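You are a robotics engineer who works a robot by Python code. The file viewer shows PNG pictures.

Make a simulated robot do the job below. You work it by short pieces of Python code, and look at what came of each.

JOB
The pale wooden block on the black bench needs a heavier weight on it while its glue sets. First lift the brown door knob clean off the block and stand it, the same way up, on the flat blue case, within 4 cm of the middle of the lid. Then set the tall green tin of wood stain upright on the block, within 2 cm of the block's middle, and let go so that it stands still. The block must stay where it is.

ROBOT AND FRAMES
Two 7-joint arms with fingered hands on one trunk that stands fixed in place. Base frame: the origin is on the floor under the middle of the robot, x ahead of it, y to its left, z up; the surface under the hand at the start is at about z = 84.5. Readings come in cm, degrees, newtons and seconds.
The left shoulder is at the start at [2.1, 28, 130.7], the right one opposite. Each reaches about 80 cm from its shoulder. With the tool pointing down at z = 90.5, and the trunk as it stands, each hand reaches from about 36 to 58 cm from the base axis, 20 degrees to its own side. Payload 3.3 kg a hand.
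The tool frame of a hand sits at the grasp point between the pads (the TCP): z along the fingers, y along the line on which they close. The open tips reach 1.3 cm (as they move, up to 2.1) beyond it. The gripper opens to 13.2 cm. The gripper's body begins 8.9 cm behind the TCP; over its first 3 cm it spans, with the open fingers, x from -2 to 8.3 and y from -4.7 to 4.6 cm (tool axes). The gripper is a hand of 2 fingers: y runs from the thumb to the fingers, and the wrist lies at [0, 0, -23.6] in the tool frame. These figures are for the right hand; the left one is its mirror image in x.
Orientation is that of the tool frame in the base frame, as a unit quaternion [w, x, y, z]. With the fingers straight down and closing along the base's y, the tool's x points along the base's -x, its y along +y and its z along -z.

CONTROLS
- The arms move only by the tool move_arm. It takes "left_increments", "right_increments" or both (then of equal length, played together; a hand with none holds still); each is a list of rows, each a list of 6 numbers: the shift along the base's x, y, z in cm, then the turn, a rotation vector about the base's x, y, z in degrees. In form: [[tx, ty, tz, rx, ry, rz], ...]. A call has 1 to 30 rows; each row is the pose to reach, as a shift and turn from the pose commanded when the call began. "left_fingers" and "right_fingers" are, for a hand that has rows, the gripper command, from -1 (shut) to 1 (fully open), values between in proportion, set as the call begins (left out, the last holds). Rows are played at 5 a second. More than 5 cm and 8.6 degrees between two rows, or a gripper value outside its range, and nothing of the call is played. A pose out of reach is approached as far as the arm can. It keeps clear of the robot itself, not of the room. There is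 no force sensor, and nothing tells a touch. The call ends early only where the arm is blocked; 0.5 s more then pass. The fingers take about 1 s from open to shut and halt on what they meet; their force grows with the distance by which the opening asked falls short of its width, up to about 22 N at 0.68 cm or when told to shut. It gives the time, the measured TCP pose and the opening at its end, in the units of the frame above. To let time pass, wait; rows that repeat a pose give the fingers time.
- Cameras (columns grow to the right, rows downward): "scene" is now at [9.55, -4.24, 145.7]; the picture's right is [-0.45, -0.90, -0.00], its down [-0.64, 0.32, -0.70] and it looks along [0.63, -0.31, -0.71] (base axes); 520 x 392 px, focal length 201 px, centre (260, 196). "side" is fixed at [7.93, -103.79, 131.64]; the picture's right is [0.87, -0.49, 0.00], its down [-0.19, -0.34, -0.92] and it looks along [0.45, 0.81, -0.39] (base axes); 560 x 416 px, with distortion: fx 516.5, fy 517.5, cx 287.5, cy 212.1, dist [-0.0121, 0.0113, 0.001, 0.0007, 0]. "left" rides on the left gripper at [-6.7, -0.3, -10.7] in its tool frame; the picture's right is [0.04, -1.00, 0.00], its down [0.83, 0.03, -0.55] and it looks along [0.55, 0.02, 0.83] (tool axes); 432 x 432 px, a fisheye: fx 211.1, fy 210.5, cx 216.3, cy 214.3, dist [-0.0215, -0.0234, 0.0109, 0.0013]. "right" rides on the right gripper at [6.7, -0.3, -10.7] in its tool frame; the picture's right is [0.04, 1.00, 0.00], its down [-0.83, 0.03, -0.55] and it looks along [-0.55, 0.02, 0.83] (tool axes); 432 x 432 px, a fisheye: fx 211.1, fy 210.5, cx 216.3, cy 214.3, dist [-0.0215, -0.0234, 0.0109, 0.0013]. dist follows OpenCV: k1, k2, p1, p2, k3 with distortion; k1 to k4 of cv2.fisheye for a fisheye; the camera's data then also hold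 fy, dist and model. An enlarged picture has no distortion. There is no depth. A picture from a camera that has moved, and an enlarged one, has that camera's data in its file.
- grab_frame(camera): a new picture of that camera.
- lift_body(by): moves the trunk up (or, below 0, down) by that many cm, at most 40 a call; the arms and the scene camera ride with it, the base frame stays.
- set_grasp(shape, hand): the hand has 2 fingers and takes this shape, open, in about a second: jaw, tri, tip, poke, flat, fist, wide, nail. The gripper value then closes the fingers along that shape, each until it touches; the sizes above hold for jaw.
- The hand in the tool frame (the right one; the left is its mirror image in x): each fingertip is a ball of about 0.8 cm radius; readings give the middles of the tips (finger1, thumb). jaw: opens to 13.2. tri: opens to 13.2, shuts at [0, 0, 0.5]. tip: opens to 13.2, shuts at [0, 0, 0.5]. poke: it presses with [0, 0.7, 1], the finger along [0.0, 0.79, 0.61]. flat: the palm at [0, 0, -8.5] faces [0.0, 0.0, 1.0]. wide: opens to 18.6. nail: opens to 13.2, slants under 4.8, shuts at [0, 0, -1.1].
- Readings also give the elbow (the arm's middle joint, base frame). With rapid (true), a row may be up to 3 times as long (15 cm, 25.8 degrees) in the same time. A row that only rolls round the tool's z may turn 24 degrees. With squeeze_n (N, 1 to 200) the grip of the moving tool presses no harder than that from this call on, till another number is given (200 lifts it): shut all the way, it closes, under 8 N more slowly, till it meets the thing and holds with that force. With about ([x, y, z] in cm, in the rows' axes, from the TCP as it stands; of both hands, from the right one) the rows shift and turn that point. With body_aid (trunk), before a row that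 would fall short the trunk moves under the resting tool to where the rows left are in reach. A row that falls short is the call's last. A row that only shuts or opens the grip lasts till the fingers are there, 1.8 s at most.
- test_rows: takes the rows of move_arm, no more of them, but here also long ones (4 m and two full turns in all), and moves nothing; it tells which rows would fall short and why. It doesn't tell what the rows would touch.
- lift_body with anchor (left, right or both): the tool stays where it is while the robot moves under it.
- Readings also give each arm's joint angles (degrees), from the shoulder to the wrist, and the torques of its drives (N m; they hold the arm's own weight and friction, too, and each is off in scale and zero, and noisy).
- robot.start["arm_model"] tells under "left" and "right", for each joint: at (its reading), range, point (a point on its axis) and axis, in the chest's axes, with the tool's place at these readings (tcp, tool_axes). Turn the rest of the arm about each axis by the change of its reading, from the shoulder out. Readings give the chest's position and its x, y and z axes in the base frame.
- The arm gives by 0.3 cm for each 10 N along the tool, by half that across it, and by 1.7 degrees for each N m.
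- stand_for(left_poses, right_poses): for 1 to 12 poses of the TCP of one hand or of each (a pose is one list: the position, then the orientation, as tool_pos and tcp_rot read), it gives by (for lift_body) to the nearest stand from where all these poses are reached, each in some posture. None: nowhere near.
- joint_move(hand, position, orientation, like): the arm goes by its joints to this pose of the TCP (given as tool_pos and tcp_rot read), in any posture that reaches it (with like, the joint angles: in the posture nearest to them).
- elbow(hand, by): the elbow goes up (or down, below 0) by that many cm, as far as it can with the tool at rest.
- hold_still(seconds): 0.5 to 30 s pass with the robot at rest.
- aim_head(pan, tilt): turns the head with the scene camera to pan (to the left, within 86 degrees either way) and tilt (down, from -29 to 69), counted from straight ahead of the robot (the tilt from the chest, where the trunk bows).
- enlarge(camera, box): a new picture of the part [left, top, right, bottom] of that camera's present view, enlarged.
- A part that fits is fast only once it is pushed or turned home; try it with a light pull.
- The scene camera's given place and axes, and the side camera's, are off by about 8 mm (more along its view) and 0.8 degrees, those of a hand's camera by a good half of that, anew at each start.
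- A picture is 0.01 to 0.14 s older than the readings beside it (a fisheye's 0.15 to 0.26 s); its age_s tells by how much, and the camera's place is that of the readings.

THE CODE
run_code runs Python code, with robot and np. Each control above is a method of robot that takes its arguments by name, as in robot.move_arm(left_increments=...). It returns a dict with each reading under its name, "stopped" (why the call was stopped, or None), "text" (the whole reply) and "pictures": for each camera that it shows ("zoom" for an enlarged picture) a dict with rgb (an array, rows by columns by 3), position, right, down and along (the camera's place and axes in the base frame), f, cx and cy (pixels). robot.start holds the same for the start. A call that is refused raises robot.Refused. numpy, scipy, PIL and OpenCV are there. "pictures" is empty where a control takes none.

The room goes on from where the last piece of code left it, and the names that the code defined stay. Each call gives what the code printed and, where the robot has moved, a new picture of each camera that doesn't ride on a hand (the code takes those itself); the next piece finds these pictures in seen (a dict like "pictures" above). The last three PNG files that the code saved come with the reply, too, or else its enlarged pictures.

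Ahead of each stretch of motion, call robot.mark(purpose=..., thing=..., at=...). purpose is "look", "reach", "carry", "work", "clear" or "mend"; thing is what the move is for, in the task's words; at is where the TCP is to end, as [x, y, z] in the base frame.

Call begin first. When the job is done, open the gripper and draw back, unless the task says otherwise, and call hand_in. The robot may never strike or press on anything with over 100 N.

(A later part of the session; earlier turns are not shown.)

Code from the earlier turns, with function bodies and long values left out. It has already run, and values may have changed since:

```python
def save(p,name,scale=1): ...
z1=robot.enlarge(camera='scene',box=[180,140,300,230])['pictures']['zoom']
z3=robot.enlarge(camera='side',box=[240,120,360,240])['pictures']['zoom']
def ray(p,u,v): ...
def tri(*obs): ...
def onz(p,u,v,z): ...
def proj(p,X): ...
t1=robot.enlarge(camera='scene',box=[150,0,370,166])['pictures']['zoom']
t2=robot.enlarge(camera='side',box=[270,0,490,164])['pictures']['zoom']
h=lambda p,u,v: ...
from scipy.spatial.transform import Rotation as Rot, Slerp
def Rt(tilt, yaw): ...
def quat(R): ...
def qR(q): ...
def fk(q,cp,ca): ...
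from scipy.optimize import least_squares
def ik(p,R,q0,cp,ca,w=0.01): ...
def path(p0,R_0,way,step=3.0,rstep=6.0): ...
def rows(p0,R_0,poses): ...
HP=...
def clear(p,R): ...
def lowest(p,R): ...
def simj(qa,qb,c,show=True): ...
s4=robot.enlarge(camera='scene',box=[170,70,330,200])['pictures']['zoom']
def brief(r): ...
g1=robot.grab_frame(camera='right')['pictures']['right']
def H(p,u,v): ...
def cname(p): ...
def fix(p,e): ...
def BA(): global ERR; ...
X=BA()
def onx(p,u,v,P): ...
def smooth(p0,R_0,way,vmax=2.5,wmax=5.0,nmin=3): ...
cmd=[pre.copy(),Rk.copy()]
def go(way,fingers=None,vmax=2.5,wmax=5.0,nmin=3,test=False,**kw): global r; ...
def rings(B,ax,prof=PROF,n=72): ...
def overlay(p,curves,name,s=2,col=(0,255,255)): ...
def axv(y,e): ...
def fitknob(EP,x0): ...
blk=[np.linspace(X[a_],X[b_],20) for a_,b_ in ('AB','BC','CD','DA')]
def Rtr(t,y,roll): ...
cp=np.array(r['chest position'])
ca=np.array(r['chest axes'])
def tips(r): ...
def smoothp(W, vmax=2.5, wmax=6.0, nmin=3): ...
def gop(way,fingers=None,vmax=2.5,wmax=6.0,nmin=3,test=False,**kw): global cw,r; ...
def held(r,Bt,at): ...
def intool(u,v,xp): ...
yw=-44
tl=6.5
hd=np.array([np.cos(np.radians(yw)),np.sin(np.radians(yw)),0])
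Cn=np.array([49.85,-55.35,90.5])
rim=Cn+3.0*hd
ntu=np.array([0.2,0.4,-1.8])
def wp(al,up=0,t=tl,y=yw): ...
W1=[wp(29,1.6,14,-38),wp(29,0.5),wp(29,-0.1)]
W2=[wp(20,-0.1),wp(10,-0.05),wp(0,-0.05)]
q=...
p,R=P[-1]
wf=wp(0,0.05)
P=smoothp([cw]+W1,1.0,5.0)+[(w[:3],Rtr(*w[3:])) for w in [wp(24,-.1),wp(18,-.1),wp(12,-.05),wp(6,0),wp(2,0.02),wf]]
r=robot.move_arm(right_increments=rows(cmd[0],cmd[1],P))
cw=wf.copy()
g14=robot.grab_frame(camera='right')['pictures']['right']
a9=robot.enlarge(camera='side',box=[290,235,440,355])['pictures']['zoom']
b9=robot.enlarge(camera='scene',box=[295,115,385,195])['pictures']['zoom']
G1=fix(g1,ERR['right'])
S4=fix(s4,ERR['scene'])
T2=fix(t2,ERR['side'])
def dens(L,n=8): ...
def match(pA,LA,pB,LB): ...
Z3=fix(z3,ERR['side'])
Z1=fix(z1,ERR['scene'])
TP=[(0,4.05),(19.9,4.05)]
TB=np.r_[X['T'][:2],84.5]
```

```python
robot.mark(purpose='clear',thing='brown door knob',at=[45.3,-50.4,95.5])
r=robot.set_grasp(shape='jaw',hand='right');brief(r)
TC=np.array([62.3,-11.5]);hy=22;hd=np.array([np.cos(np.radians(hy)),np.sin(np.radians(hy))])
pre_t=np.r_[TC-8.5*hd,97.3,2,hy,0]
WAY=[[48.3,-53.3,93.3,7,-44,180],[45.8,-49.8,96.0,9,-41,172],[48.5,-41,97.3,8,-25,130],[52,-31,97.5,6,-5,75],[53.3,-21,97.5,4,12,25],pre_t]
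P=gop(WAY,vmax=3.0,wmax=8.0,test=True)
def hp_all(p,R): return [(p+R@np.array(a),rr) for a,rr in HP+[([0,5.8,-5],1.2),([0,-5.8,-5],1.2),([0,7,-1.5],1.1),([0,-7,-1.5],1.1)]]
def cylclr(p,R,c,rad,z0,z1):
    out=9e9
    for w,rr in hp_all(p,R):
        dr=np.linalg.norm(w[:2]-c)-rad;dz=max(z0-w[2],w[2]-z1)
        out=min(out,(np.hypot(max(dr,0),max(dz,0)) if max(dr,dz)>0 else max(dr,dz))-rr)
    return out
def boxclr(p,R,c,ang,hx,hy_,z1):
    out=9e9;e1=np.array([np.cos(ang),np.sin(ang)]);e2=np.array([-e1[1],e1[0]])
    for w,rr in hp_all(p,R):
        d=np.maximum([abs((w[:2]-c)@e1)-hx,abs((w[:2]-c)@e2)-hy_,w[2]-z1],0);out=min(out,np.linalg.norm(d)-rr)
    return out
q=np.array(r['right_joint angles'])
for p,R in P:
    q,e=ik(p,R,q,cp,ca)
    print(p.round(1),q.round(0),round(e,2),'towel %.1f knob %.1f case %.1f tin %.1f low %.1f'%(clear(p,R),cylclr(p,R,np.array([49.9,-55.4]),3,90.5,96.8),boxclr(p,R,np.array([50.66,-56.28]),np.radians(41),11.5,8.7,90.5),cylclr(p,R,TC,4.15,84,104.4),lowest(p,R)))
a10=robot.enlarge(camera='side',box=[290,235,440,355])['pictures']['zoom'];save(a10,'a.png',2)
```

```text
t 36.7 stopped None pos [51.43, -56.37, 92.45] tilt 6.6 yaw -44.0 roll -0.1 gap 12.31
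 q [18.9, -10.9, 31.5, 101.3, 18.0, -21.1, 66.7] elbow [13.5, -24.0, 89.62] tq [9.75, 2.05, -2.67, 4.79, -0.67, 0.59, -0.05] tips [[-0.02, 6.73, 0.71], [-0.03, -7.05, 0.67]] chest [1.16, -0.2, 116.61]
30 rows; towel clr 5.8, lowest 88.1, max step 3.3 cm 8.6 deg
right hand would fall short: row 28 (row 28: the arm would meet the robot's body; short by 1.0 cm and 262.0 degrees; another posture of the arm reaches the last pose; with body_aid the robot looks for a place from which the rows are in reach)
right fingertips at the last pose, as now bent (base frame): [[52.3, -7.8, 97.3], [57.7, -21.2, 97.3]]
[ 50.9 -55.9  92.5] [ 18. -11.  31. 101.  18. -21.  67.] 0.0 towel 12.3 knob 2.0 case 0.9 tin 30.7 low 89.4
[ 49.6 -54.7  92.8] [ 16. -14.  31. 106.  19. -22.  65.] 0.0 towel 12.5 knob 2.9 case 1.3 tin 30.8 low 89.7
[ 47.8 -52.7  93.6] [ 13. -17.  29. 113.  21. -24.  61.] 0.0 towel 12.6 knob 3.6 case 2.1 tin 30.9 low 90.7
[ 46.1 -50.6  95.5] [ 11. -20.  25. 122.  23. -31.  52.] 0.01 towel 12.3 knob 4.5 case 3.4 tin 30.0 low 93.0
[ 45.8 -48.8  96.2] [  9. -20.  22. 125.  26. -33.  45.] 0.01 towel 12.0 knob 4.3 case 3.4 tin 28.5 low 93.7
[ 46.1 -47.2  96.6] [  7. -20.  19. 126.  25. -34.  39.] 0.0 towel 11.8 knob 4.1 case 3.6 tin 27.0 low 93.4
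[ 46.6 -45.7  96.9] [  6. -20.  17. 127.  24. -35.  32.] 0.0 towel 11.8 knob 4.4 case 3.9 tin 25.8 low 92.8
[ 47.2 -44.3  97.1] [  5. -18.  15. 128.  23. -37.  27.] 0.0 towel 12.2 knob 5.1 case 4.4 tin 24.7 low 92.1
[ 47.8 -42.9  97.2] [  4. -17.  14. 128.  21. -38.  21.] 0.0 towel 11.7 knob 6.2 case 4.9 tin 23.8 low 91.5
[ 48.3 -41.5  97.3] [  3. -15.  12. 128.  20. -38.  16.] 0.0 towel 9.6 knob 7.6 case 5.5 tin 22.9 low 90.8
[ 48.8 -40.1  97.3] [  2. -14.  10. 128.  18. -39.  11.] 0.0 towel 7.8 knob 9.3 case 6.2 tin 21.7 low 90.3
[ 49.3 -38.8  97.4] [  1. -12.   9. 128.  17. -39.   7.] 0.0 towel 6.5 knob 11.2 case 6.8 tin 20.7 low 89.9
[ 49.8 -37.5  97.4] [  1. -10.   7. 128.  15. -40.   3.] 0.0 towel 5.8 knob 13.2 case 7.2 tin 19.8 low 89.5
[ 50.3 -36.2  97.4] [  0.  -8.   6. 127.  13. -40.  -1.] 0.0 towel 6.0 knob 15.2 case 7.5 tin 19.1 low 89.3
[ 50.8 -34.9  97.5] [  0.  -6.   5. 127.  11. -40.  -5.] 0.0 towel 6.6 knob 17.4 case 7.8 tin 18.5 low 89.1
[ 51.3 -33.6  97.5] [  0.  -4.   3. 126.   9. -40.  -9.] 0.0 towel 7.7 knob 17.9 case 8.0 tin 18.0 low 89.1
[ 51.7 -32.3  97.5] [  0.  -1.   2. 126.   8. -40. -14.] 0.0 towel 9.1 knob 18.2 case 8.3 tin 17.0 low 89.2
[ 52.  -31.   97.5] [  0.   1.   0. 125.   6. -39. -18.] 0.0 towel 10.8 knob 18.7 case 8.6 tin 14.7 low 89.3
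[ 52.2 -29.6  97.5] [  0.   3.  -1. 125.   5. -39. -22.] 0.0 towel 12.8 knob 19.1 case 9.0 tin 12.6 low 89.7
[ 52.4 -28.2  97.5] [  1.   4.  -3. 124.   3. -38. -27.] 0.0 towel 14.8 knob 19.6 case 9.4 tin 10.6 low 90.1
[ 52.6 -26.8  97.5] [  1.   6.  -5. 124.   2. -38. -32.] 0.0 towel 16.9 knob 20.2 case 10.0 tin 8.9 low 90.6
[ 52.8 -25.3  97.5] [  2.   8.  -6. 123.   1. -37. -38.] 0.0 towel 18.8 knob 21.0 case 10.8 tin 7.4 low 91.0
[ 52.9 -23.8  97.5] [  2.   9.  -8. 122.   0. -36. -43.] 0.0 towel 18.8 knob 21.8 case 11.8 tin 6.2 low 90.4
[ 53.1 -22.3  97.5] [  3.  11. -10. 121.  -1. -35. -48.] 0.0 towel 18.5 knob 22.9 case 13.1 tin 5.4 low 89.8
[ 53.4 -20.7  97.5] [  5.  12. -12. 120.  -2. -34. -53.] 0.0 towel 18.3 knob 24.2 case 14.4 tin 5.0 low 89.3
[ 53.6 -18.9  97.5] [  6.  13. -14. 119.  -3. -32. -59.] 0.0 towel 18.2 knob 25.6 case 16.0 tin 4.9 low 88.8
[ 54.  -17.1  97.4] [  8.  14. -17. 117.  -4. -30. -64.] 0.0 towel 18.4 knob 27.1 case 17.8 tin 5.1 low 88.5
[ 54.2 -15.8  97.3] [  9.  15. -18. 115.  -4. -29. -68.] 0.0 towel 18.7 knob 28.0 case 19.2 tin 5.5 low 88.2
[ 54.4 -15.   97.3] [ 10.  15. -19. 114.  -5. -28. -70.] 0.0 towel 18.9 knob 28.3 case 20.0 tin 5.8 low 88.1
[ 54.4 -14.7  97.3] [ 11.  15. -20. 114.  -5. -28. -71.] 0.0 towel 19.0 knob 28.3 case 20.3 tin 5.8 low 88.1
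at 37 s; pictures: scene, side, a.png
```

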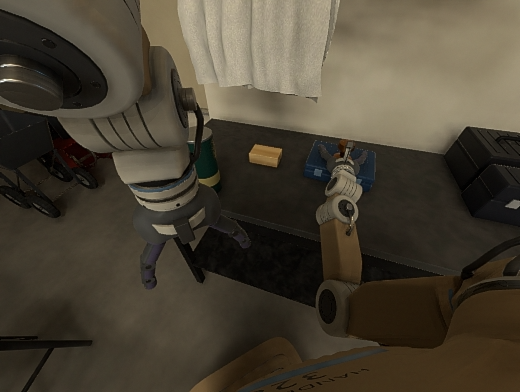

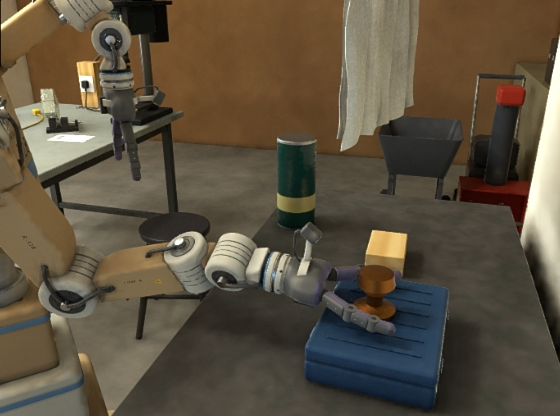

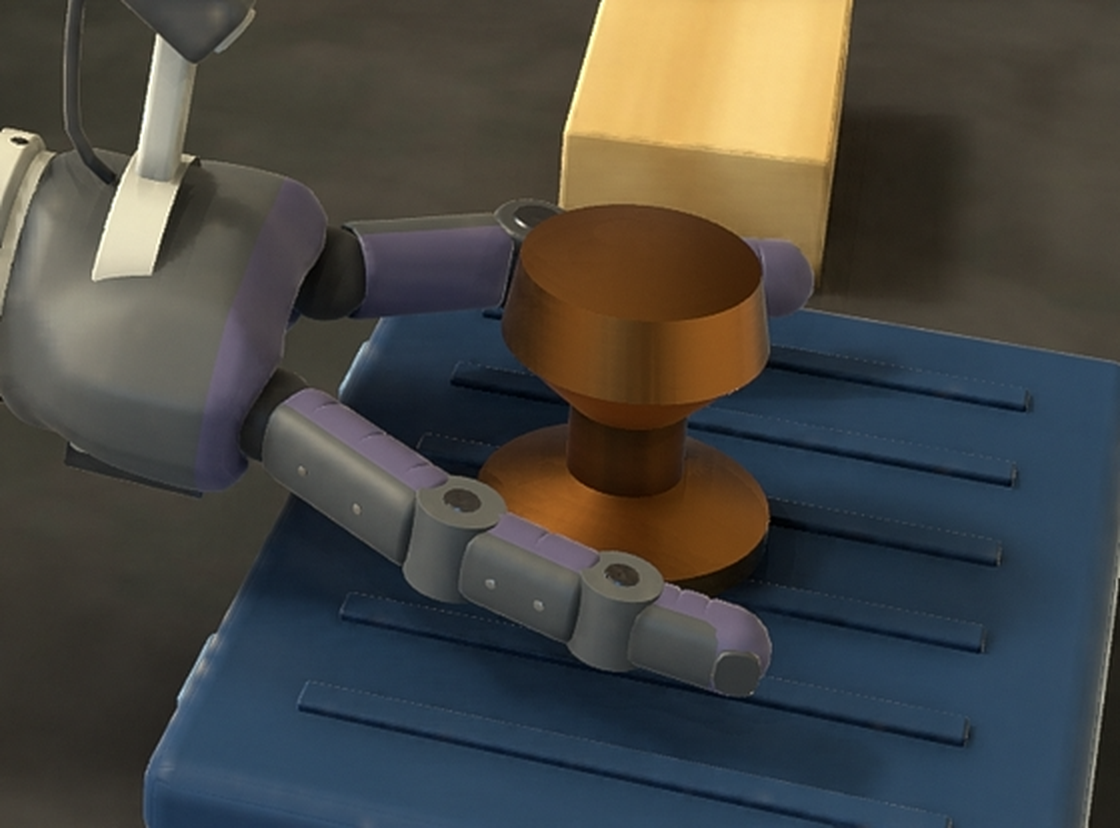

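```python
def rows(p0,R_0,poses):
    out=[];prev=np.zeros(3)
    for p,R in poses:
        v=np.degrees(Rot.from_matrix(R@R_0.T).as_rotvec());a=np.linalg.norm(v)
        if a>90:
            v2=v*(a-360)/a
            if np.linalg.norm(v2-prev)<np.linalg.norm(v-prev): v=v2
        prev=v;out.append(list(map(float,np.r_[np.array(p)-p0,v])))
    return out
P=gop(WAY,vmax=3.0,wmax=8.0,test=True)
rw=np.array(rows(cmd[0],cmd[1],P));print(np.linalg.norm(np.diff(rw[:,3:],axis=0),axis=1).round(1))
```

```text
30 rows; towel clr 5.8, lowest 88.1, max step 3.3 cm 8.6 deg
every row is in reach
right fingertips at the last pose, as now bent (base frame): [[52.3, -7.8, 97.3], [57.7, -21.2, 97.3]]
[0.2 0.7 5.8 6.6 7.3 8.  8.4 8.6 8.4 8.  8.  8.  8.  8.  8.1 8.1 8.1 8.2
 8.3 8.3 8.5 8.6 8.8 9.  9.3 9.3 7.2 4.4 1.5]
at 37 s; pictures: scene, side
```

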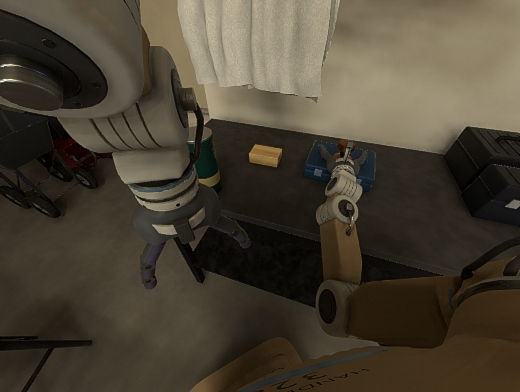

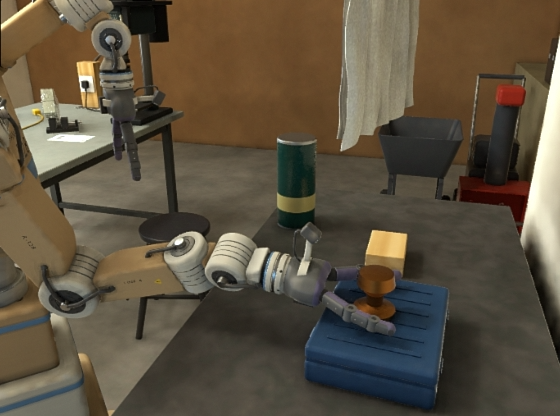

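```python
P2=smoothp(WAY[1:],3.0,7.2)
rw=np.array(rows(np.array(WAY[1][:3]),Rtr(*WAY[1][3:]),P2));mx=np.linalg.norm(np.diff(rw[:,3:],axis=0),axis=1).max();print(len(P2),mx)
assert mx<8.55
robot.mark(purpose='clear',thing='brown door knob',at=WAY[1][:3])
P=gop(WAY[:2],vmax=2.5,wmax=7)
assert r['stopped'] is None
gt=np.r_[TC+3.5*hd,97.3]
robot.mark(purpose='reach',thing='green tin of wood stain',at=[float(v) for v in gt])
P=gop(WAY[2:],vmax=3.0,wmax=7.2)
g15=robot.grab_frame(camera='right')['pictures']['right'];G15=fix(g15,ERR['right']);overlay(G15,rings(np.r_[TC,84.5],np.array([0,0,1.]),[(0,4.15),(19.9,4.15)],40),'g.png')
a11=robot.enlarge(camera='side',box=[200,110,470,410])['pictures']['zoom'];save(a11,'a.png',2)
```

```text
30 8.033922911288906
6 rows; towel clr 12.2, lowest 89.4, max step 2.1 cm 4.4 deg
t 38.9 stopped None pos [46.01, -49.83, 96.05] tilt 9.2 yaw -40.7 roll 8.1 gap 13.09
 q [5.2, -5.1, 7.2, 124.2, 43.4, -34.9, 52.9] elbow [7.03, -25.72, 88.18] tq [6.88, 0.56, -1.11, 4.23, -0.61, 0.71, -0.06] tips [[0.06, 7.45, 0.55], [0.05, -7.42, 0.44]] chest [1.12, -0.19, 116.6]
30 rows; towel clr 5.8, lowest 88.1, max step 1.6 cm 7.0 deg
t 45.3 stopped None pos [54.49, -14.5, 97.16] tilt 2.1 yaw 22.1 roll 0.0 gap 13.09
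 q [17.0, 26.9, -35.6, 114.6, 9.2, -28.7, -63.4] elbow [12.0, -39.91, 91.69] tq [9.15, 2.89, 3.91, 4.67, 0.6, 0.59, 0.03] tips [[0.06, 7.45, 0.55], [0.05, -7.42, 0.44]] chest [1.15, -0.2, 116.65]
at 45 s; pictures: scene, side, g.png, a.png
```

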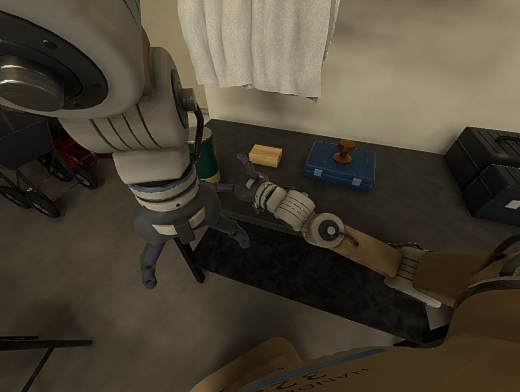

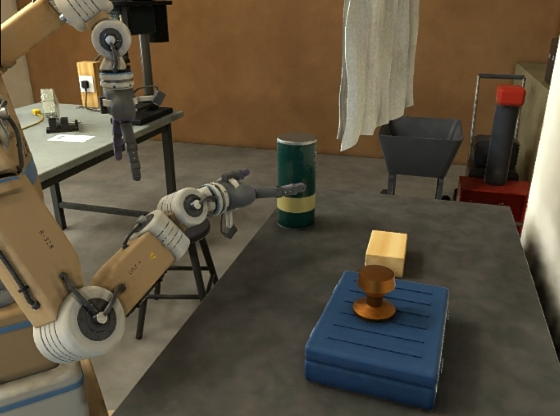

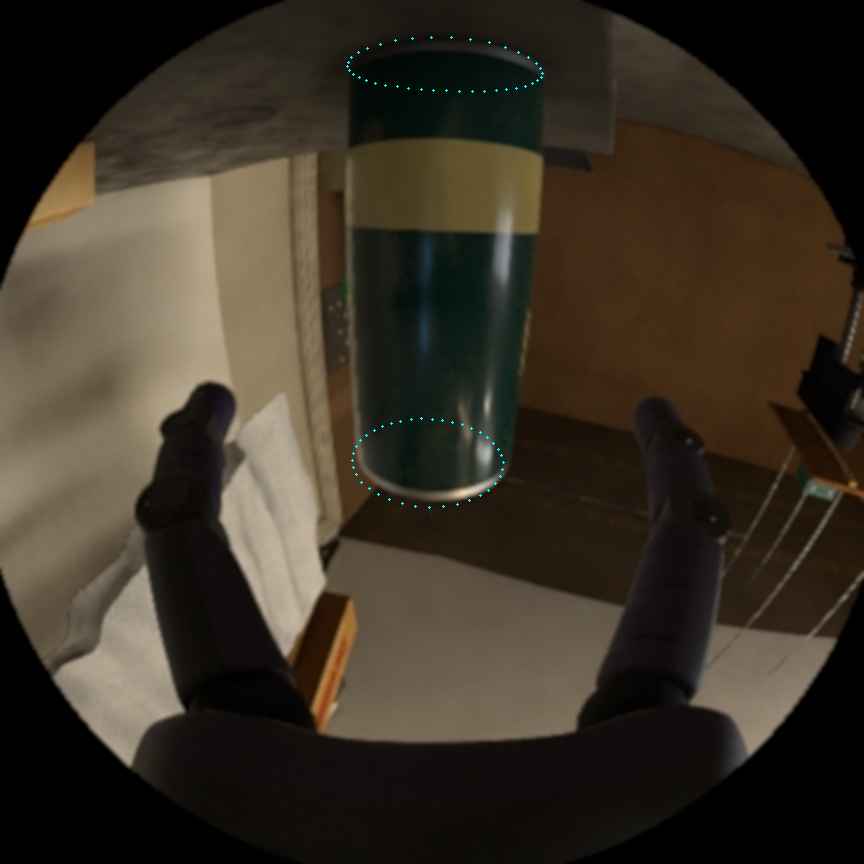

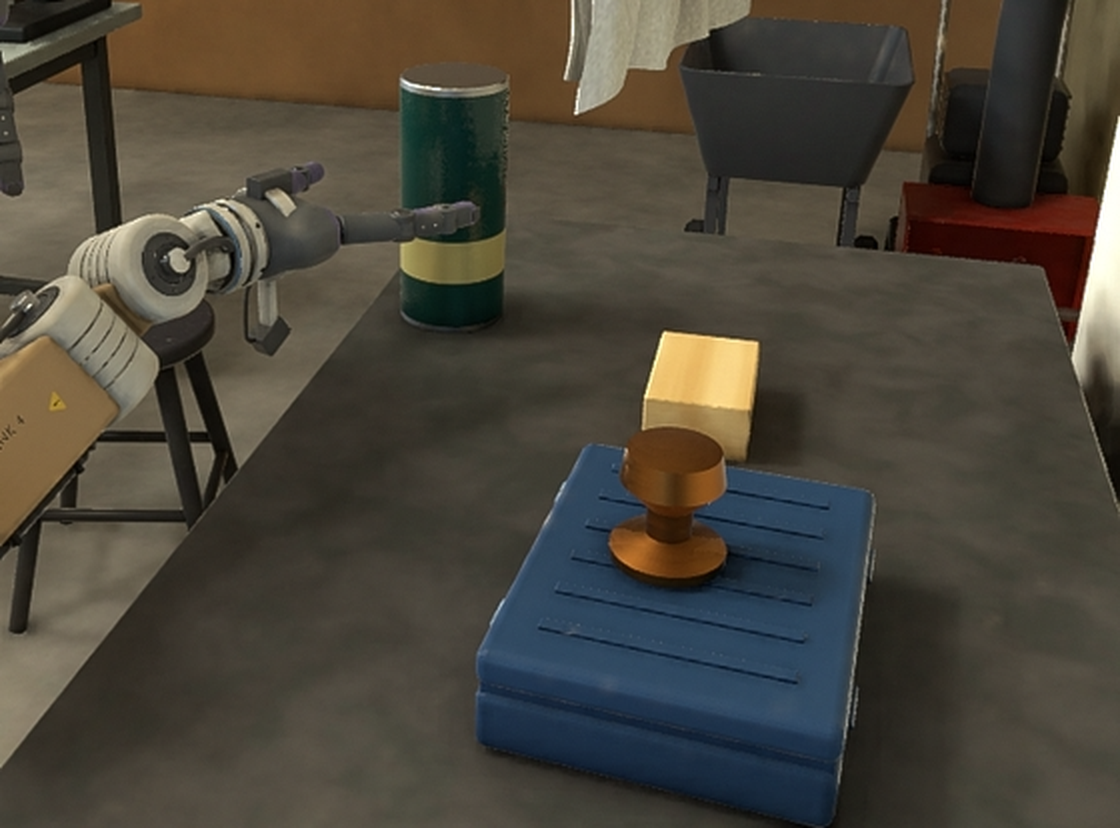

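```python
EPt=[(G15,0,445,42),(G15,0,350,68),(G15,0,543,75),(G15,1,432,501),(G15,1,356,462),(G15,1,508,467),
     (Z3,1,402,120),(Z3,1,673,128),(Z3,1,540,85),(Z3,1,540,156),(Z3,0,404,712),(Z3,0,660,718),(Z3,0,535,762),(Z1,1,240,222),(Z1,1,333,285),(Z1,1,215,363)]
def segd(C,pt):
    A_=C[:-1];D=C[1:]-A_;t=np.clip(((np.array(pt)-A_)*D).sum(1)/(D*D).sum(1),0,1);return np.linalg.norm(A_+D*t[:,None]-pt,axis=1).min()
def rest(x):
    Rg_=rings(np.r_[x[:2],x[2]],np.array([0,0,1.]),[(0,x[4]),(x[3],x[4])],120);c={};out=[]
    for p,i,u,v in EPt:
        if (id(p),i) not in c: c[id(p),i]=np.array([proj(p,X_) for X_ in Rg_[i]])*2
        out.append(segd(c[id(p),i],[u,v]))
    return np.array(out)
s=least_squares(rest,[62.4,-11.4,84.5,19.9,4.15],loss='soft_l1',f_scale=2,diff_step=1e-5);print(s.x.round(2),s.fun.round(1));TX=s.x
Pn=np.array(r['right_tool_pos']);Rn=qR(r['right_tcp_rot']);G9=G15
print('tin axis in tool',(Rn.T@(np.r_[TX[:2],Pn[2]]-Pn)).round(2))
L=[(235,405),(222,450),(222,520),(255,600),(293,682),(315,725),(634,420),(645,470),(648,530),(622,605),(600,680),(580,722)]
IN=np.array([intool(u,v,0)[1:] for u,v in L]);print(IN.tolist())
for z0 in (-2,-2.5,-3,-3.5,-4): print(z0,(np.linalg.norm(IN-[0,z0],axis=1)-TX[4]).round(1))
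```

```text
[ 62.49 -11.28  84.63  19.79   4.21] [0.  0.3 1.4 3.5 1.  2.4 0.7 0.3 2.6 0.2 1.8 0.2 0.2 1.8 2.3 1.9]
tin axis in tool [-0.32 -0.02  8.62]
[[-6.66, 0.54], [-6.07, -1.9], [-4.99, -4.49], [-3.57, -6.46], [-2.52, -8.02], [-2.06, -8.74], [6.42, 0.37], [5.63, -2.27], [4.75, -4.52], [3.38, -6.49], [2.53, -8.02], [2.03, -8.75]]
-2 [2.9 1.9 1.4 1.5 2.3 2.8 2.6 1.4 1.2 1.4 2.3 2.8]
-2.5 [3.1 1.9 1.2 1.1 1.9 2.4 2.8 1.4 1.  1.  1.9 2.4]
-3 [3.3 2.  1.  0.8 1.4 1.9 3.  1.5 0.8 0.6 1.4 1.9]
-3.5 [3.6 2.1 0.9 0.4 1.  1.4 3.3 1.6 0.6 0.3 1.  1.4]
-4 [ 3.9  2.2  0.8  0.1  0.5  1.   3.6  1.7  0.6 -0.   0.5  1. ]
at 45 s; pictures: none, as the robot has not moved
```

```python
TC=TX[:2].copy()
gt=np.r_[TC+3.7*hd-[0.05,0.12],97.3,0.3,22,0]
robot.mark(purpose='reach',thing='green tin of wood stain',at=[float(v) for v in gt[:3]])
P=gop([gt],vmax=2.0)
Pn=np.array(r['right_tool_pos']);Rn=qR(r['right_tcp_rot']);print('tin axis in tool',(Rn.T@(np.r_[TC,Pn[2]]-Pn)).round(2))
TP=[(0,4.21),(12.7,4.21),(19.8,4.21)];UP=np.array([0,0,1.])
g16=robot.grab_frame(camera='right')['pictures']['right'];overlay(fix(g16,ERR['right']),rings(np.r_[TC,84.6],UP,TP,40),'g.png')
a12=robot.enlarge(camera='side',box=[220,120,370,240])['pictures']['zoom'];overlay(fix(a12,ERR['side']),rings(np.r_[TC,84.6],UP,TP,40),'a.png')
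b12=robot.enlarge(camera='scene',box=[165,105,285,205])['pictures']['zoom'];save(b12,'b.png',2)
```

```text
9 rows; towel clr 14.6, lowest 87.8, max step 1.9 cm 0.3 deg
t 47.5 stopped None pos [65.94, -9.99, 97.49] tilt 0.3 yaw 22.1 roll 0.1 gap 13.09
 q [36.0, 12.3, -37.9, 81.8, 5.7, -17.3, -62.6] elbow [20.55, -32.28, 94.19] tq [13.79, -1.8, 3.52, 5.01, 0.74, 0.61, -0.02] tips [[0.06, 7.45, 0.55], [0.05, -7.42, 0.44]] chest [1.21, -0.16, 116.65]
tin axis in tool [ 0.02  0.11 -3.68]
at 47 s; pictures: scene, side, g.png, a.png, b.png
```

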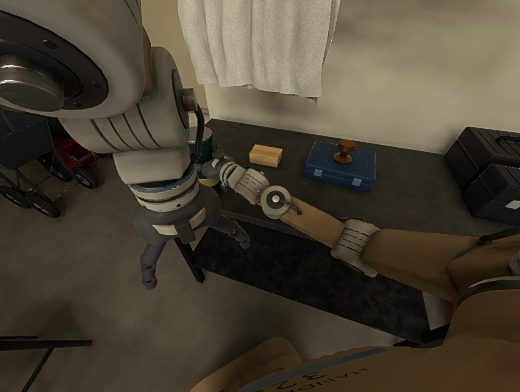

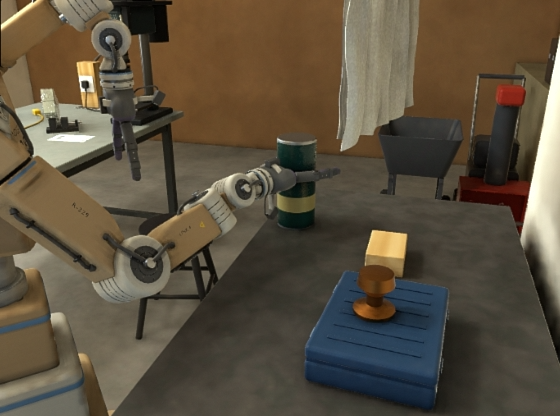

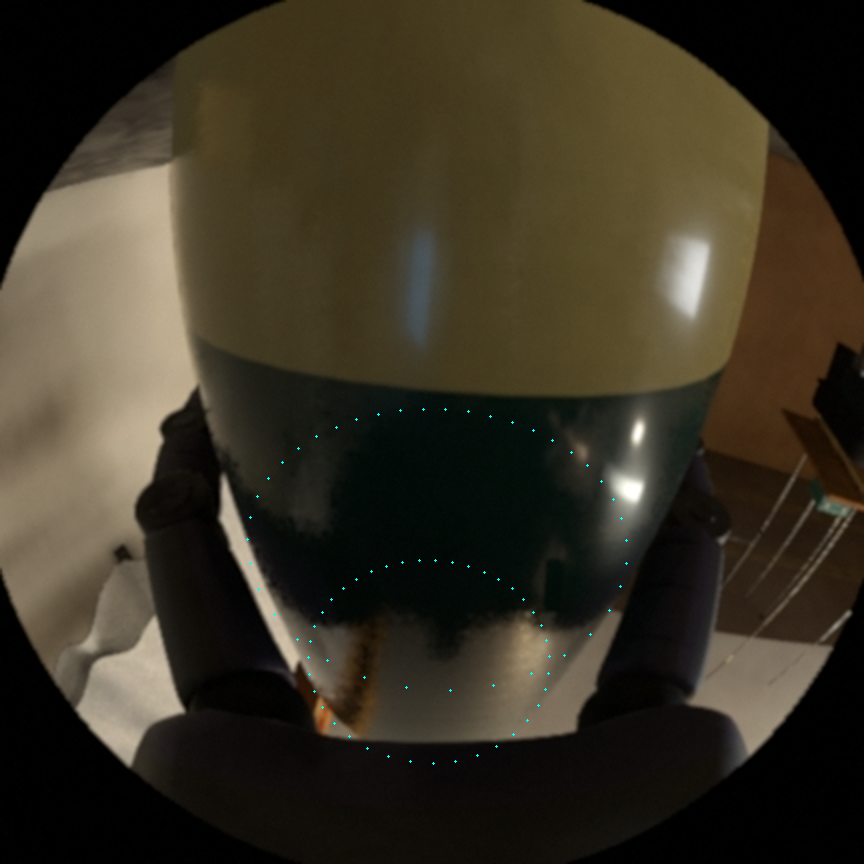

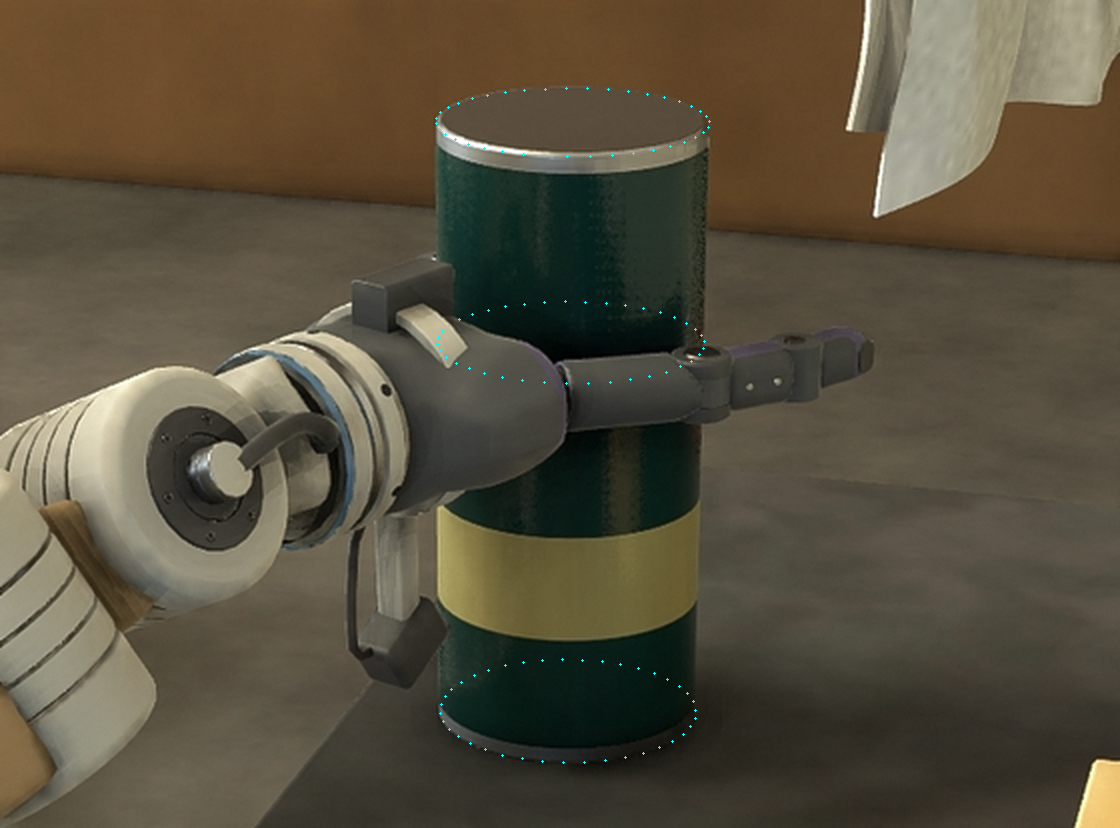

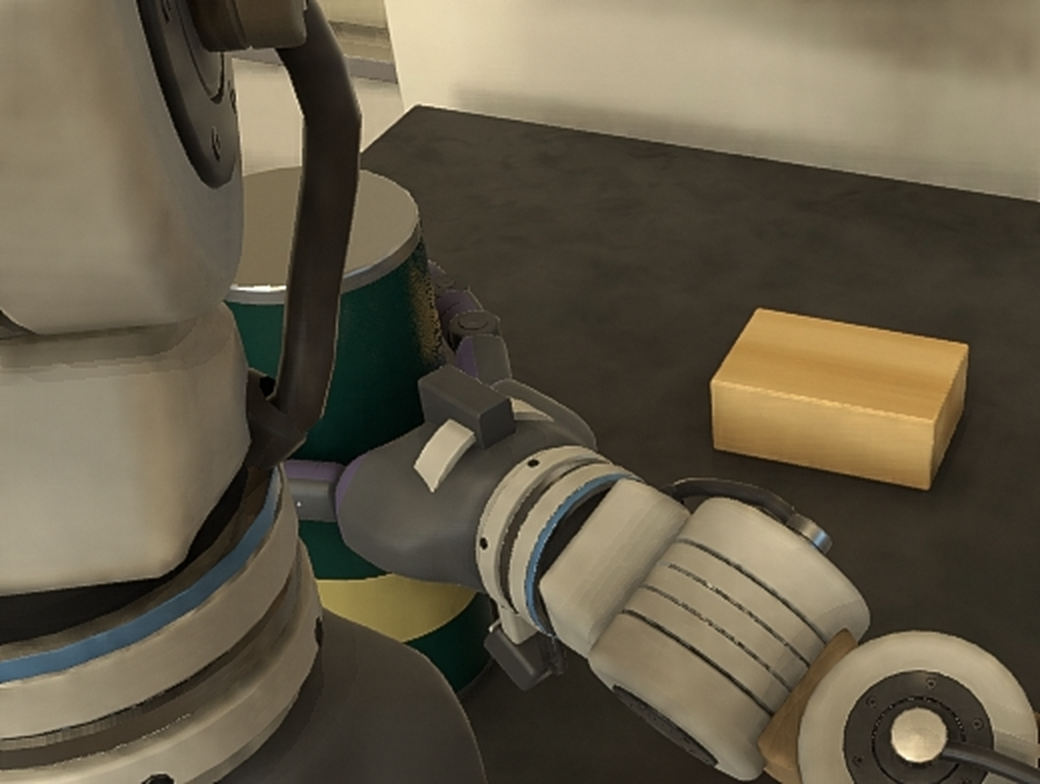

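```python
r=robot.move_arm(right_increments=[[0,0,0,0,0,0]],right_fingers=-1,squeeze_n=20);brief(r)
g17=robot.grab_frame(camera='right')['pictures']['right'];overlay(fix(g17,ERR['right']),rings(np.r_[TC,84.6],UP,TP,40),'g.png')
a13=robot.enlarge(camera='side',box=[220,120,370,240])['pictures']['zoom'];overlay(fix(a13,ERR['side']),rings(np.r_[TC,84.6],UP,TP,40),'a.png')
b13=robot.enlarge(camera='scene',box=[165,105,285,205])['pictures']['zoom'];overlay(fix(b13,ERR['scene']),rings(np.r_[TC,84.6],UP,TP,40)+blk,'b.png')
```

```text
t 51.2 stopped None pos [65.99, -9.97, 97.51] tilt 0.4 yaw 22.0 roll 0.3 gap 4.98
 q [36.1, 12.3, -37.9, 81.9, 5.6, -17.4, -62.6] elbow [20.55, -32.28, 94.19] tq [13.03, -1.19, 2.4, 4.7, 0.55, 0.61, 0.0] tips [[0.04, 2.51, 0.26], [0.03, -3.41, 0.28]] chest [1.26, -0.06, 116.75]
at 51 s; pictures: scene, side, g.png, a.png, b.png
```

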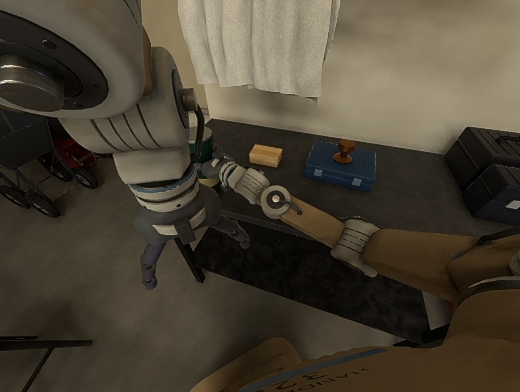

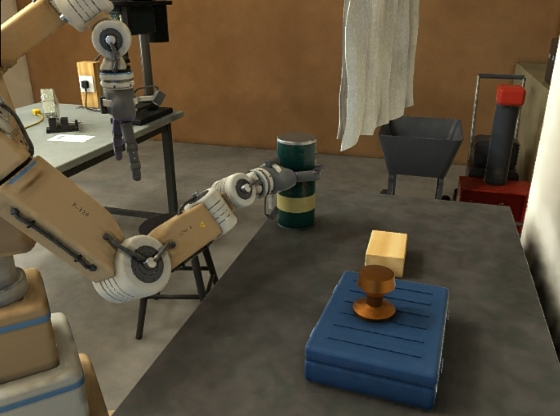

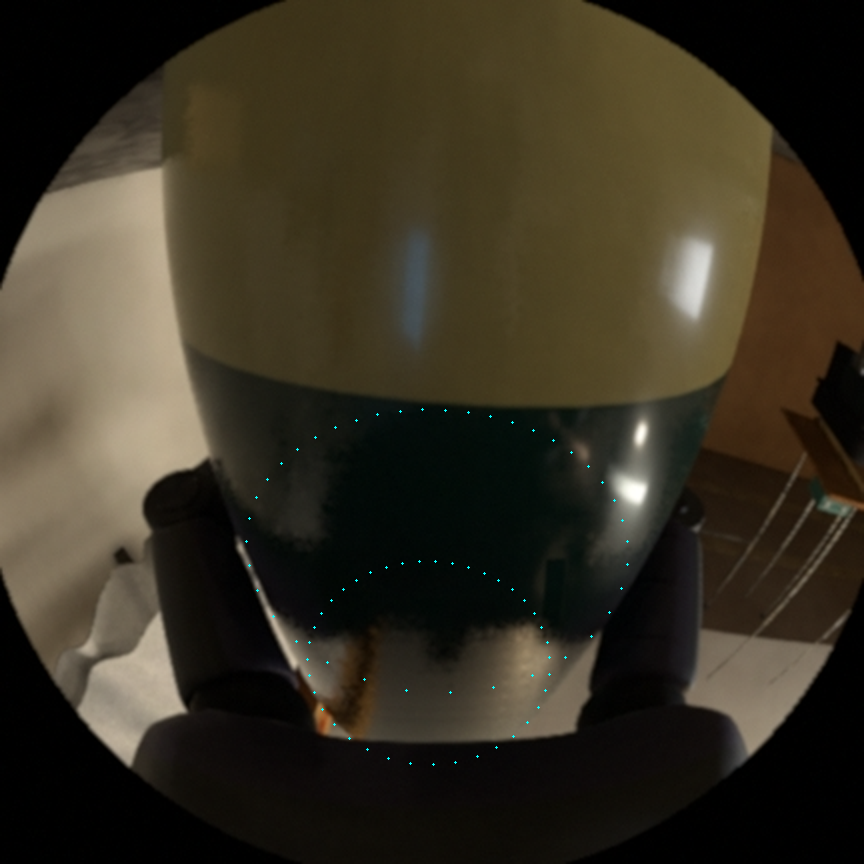

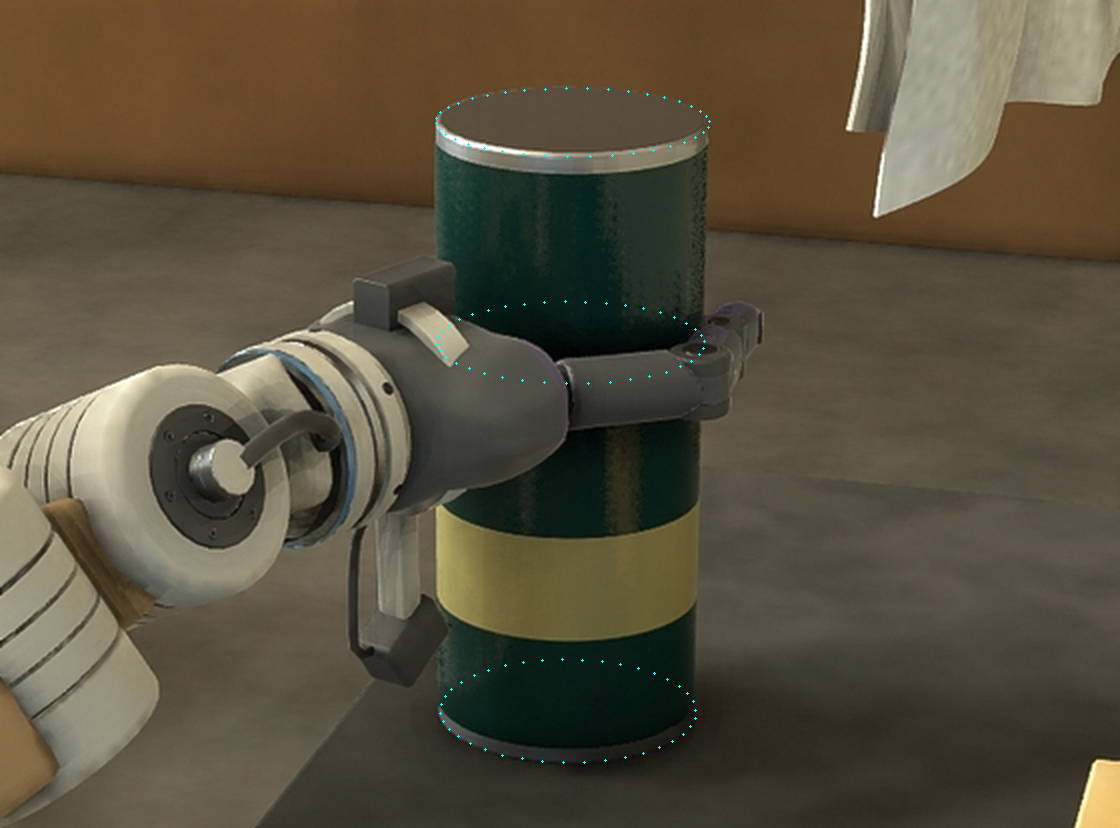

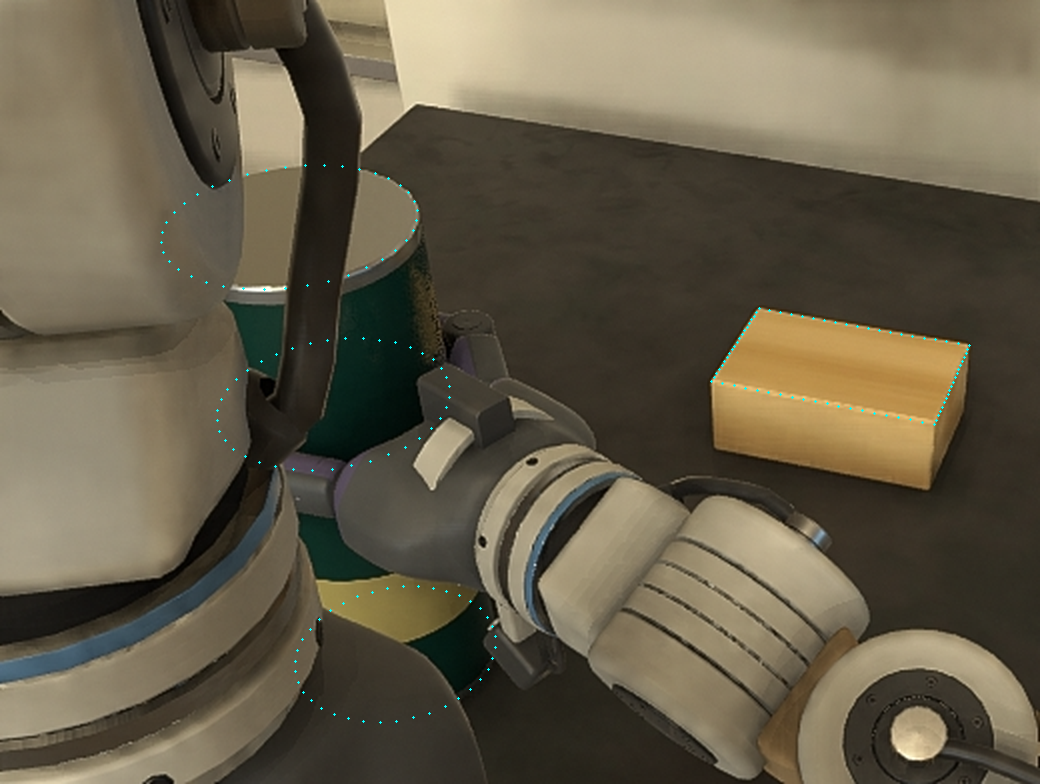

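```python
Pg=np.array(r['right_tool_pos']);Rg=qR(r['right_tcp_rot'])
tb=Rg.T@(np.r_[TC-0.08*hd,84.6]-Pg);ta=Rg.T@UP;print(tb,ta)
BC=np.array([68.28,-35.78])
def tw_(c,z,y):
    h_=np.array([np.cos(np.radians(y)),np.sin(np.radians(y))]);return np.r_[np.array(c)+3.75*h_,z,0.3,y,0]
WA=[tw_(TC+[0,-0.4],100.0,21.5),tw_(TC+[0.5,-4],102.2,18),tw_([64.5,-22.5],102.45,9)]
P=gop(WA+[tw_(BC,102.45,-5),tw_(BC,101.1,-5)],vmax=2.0,wmax=4,test=True)
robot.mark(purpose='carry',thing='green tin of wood stain',at=[float(v) for v in tw_(BC,101.1,-5)[:3]])
P=gop(WA,vmax=1.6,wmax=3)
def tinpose(r):
    R=qR(r['right_tcp_rot']);return np.array(r['right_tool_pos'])+R@tb,R@ta
B_,A_=tinpose(r);print(B_.round(2),A_.round(3))
TP=[(0,4.21),(19.8,4.21)]
a14=robot.enlarge(camera='side',box=[260,105,440,285])['pictures']['zoom'];A14=fix(a14,ERR['side']);overlay(A14,rings(B_,A_,TP,40)+blk,'a.png')
b14=robot.enlarge(camera='scene',box=[180,80,310,190])['pictures']['zoom'];B14=fix(b14,ERR['scene']);overlay(B14,rings(B_,A_,TP,40)+blk,'b.png')
g18=robot.grab_frame(camera='right')['pictures']['right'];save(g18,'g.png',2)
```

```text
[12.93964791  0.04446192 -3.71433241] [-0.99995999  0.00439713 -0.00779001]
19 rows; towel clr 3.5, lowest 88.2, max step 2.6 cm 2.5 deg
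every row is in reach
right fingertips at the last pose, as now bent (base frame): [[72.5, -33.6, 101.1], [72.0, -39.5, 101.1]]
13 rows; towel clr 6.8, lowest 88.1, max step 1.7 cm 1.8 deg
t 54.7 stopped None pos [68.2, -21.86, 102.41] tilt 0.5 yaw 9.0 roll 0.3 gap 4.95
 q [37.6, 19.8, -31.1, 88.9, 7.8, -28.3, -60.8] elbow [20.93, -36.43, 95.59] tq [19.61, 0.32, 6.05, 7.22, 2.11, 1.65, -0.09] tips [[-0.04, 2.51, 0.32], [0.03, -3.41, 0.28]] chest [1.34, -0.24, 116.63]
[ 64.41 -22.35  89.5 ] [ 0. -0.  1.]
at 55 s; pictures: scene, side, a.png, b.png, g.png
```

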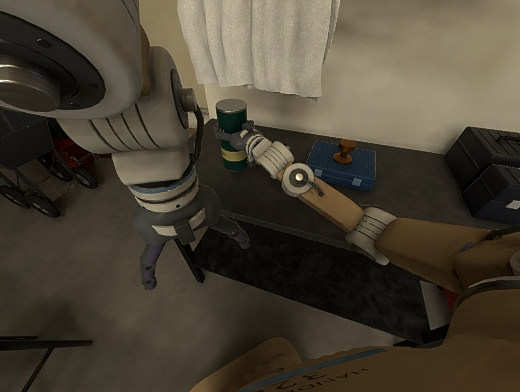

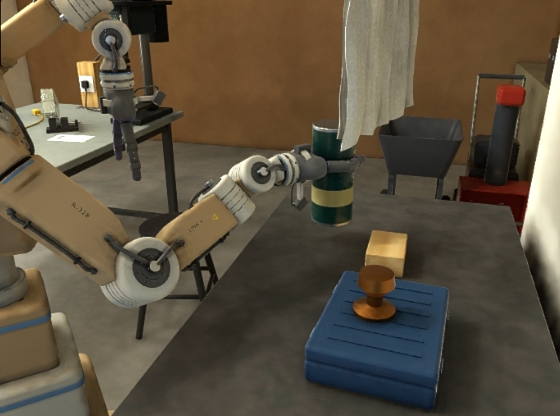

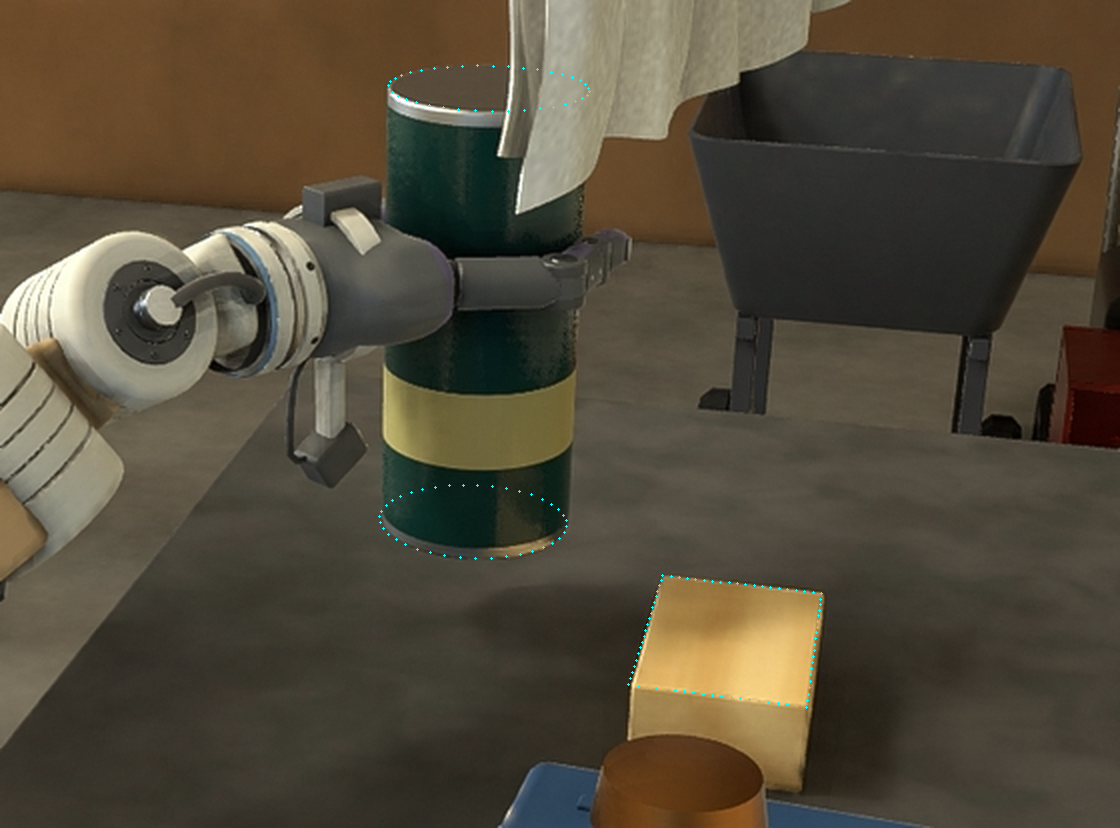

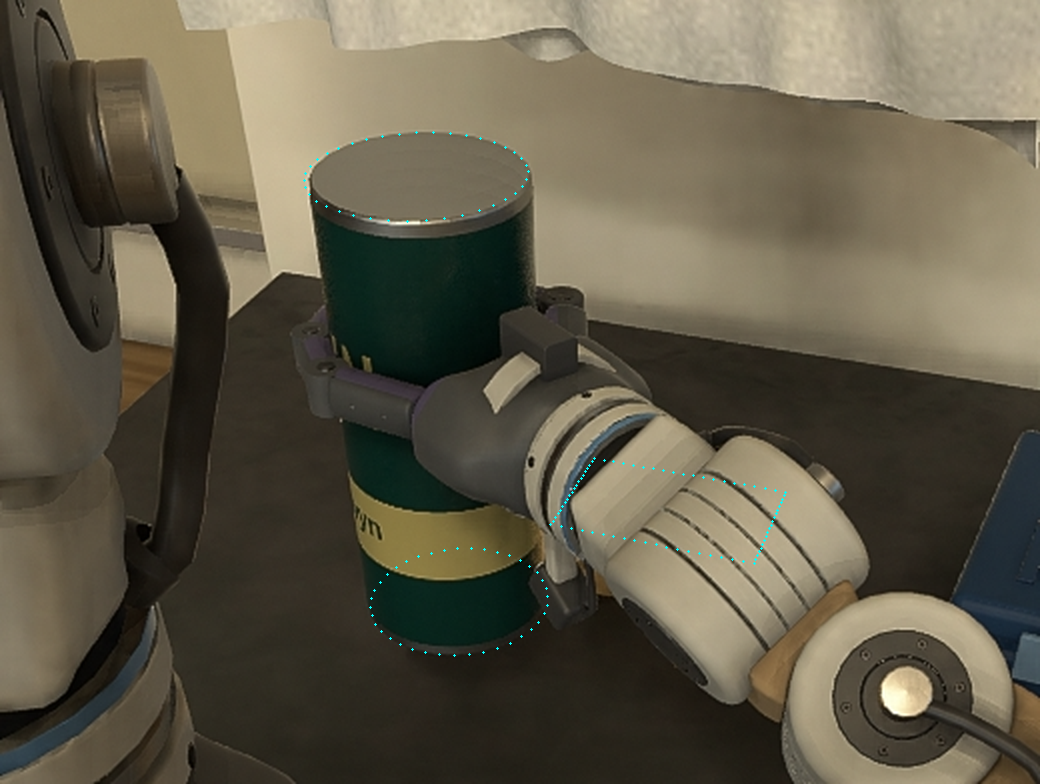

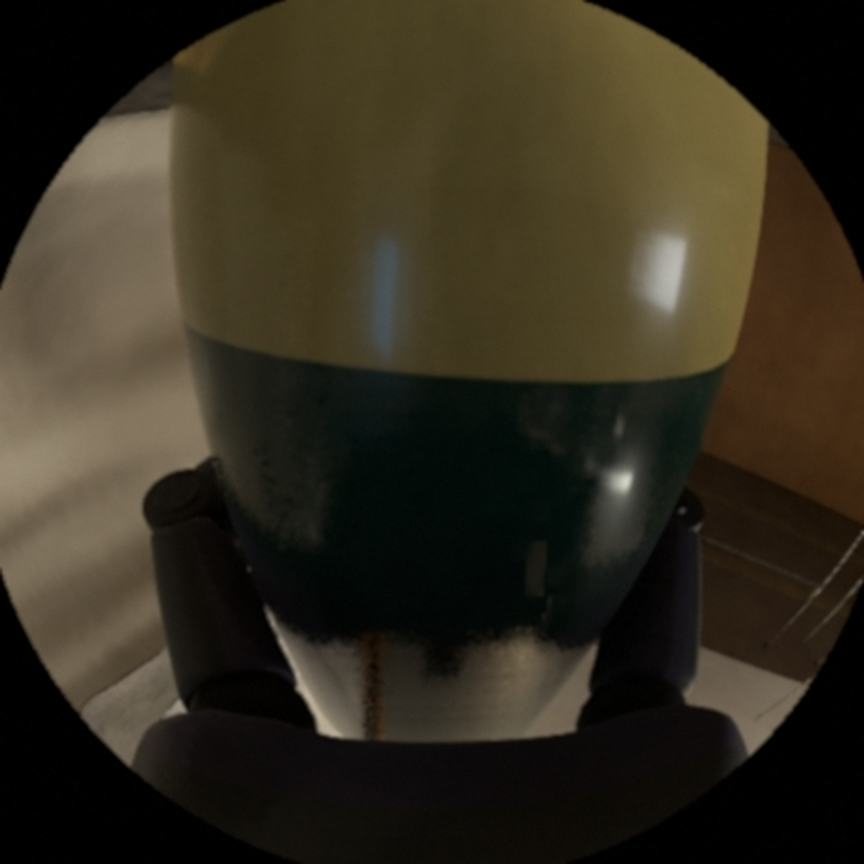

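```python
g19=robot.grab_frame(camera='right')['pictures']['right']
def band(g):
    c=g['rgb'][120:260,205:235].astype(float).mean(1)[:,0];m=(c[:30].mean()+c[-30:].mean())/2;i=np.argmax(c<m);return 120+i-1+(c[i-1]-m)/(c[i-1]-c[i])
print([round(band(g),1) for g in (g16,g17,g18,g19)])
off=np.array([0.0,-0.08])
P=gop([tw_([66.6,-29.8],102.6,1.5),tw_(BC+off+[-0.1,0.4],102.5,-4.6),tw_(BC+off,101.9,-5)],vmax=1.6,wmax=3)
B_,A_=tinpose(r);print(B_.round(2),A_.round(3))
a15=robot.enlarge(camera='side',box=[310,120,450,290])['pictures']['zoom'];A15=fix(a15,ERR['side']);overlay(A15,rings(B_,A_,TP,40)+blk,'a.png')
b15=robot.enlarge(camera='scene',box=[210,80,330,185])['pictures']['zoom'];B15=fix(b15,ERR['scene']);overlay(B15,rings(B_,A_,TP,40)+blk,'b.png')
a16=robot.enlarge(camera='side',box=[345,205,430,280])['pictures']['zoom'];A16=fix(a16,ERR['side']);overlay(A16,rings(B_,A_,TP,40)+blk,'c.png')
g20=robot.grab_frame(camera='right')['pictures']['right'];print(band(g20))
```

```text
[np.float64(195.1), np.float64(201.0), np.float64(187.7), np.float64(187.7)]
13 rows; towel clr 3.5, lowest 92.4, max step 1.6 cm 1.6 deg
t 57.5 stopped None pos [72.13, -36.23, 102.1] tilt 0.4 yaw -4.8 roll 0.1 gap 4.94
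 q [41.8, 24.4, -25.7, 75.0, 10.1, -23.3, -59.3] elbow [22.0, -38.97, 97.16] tq [21.46, 5.42, 6.18, 7.37, 2.28, 1.84, -0.04] tips [[-0.04, 2.51, 0.32], [0.03, -3.41, 0.28]] chest [1.3, -0.21, 116.67]
[ 68.34 -35.85  89.19] [-0.     0.003  1.   ]
184.9217741935484
at 58 s; pictures: scene, side, a.png, b.png, c.png
```

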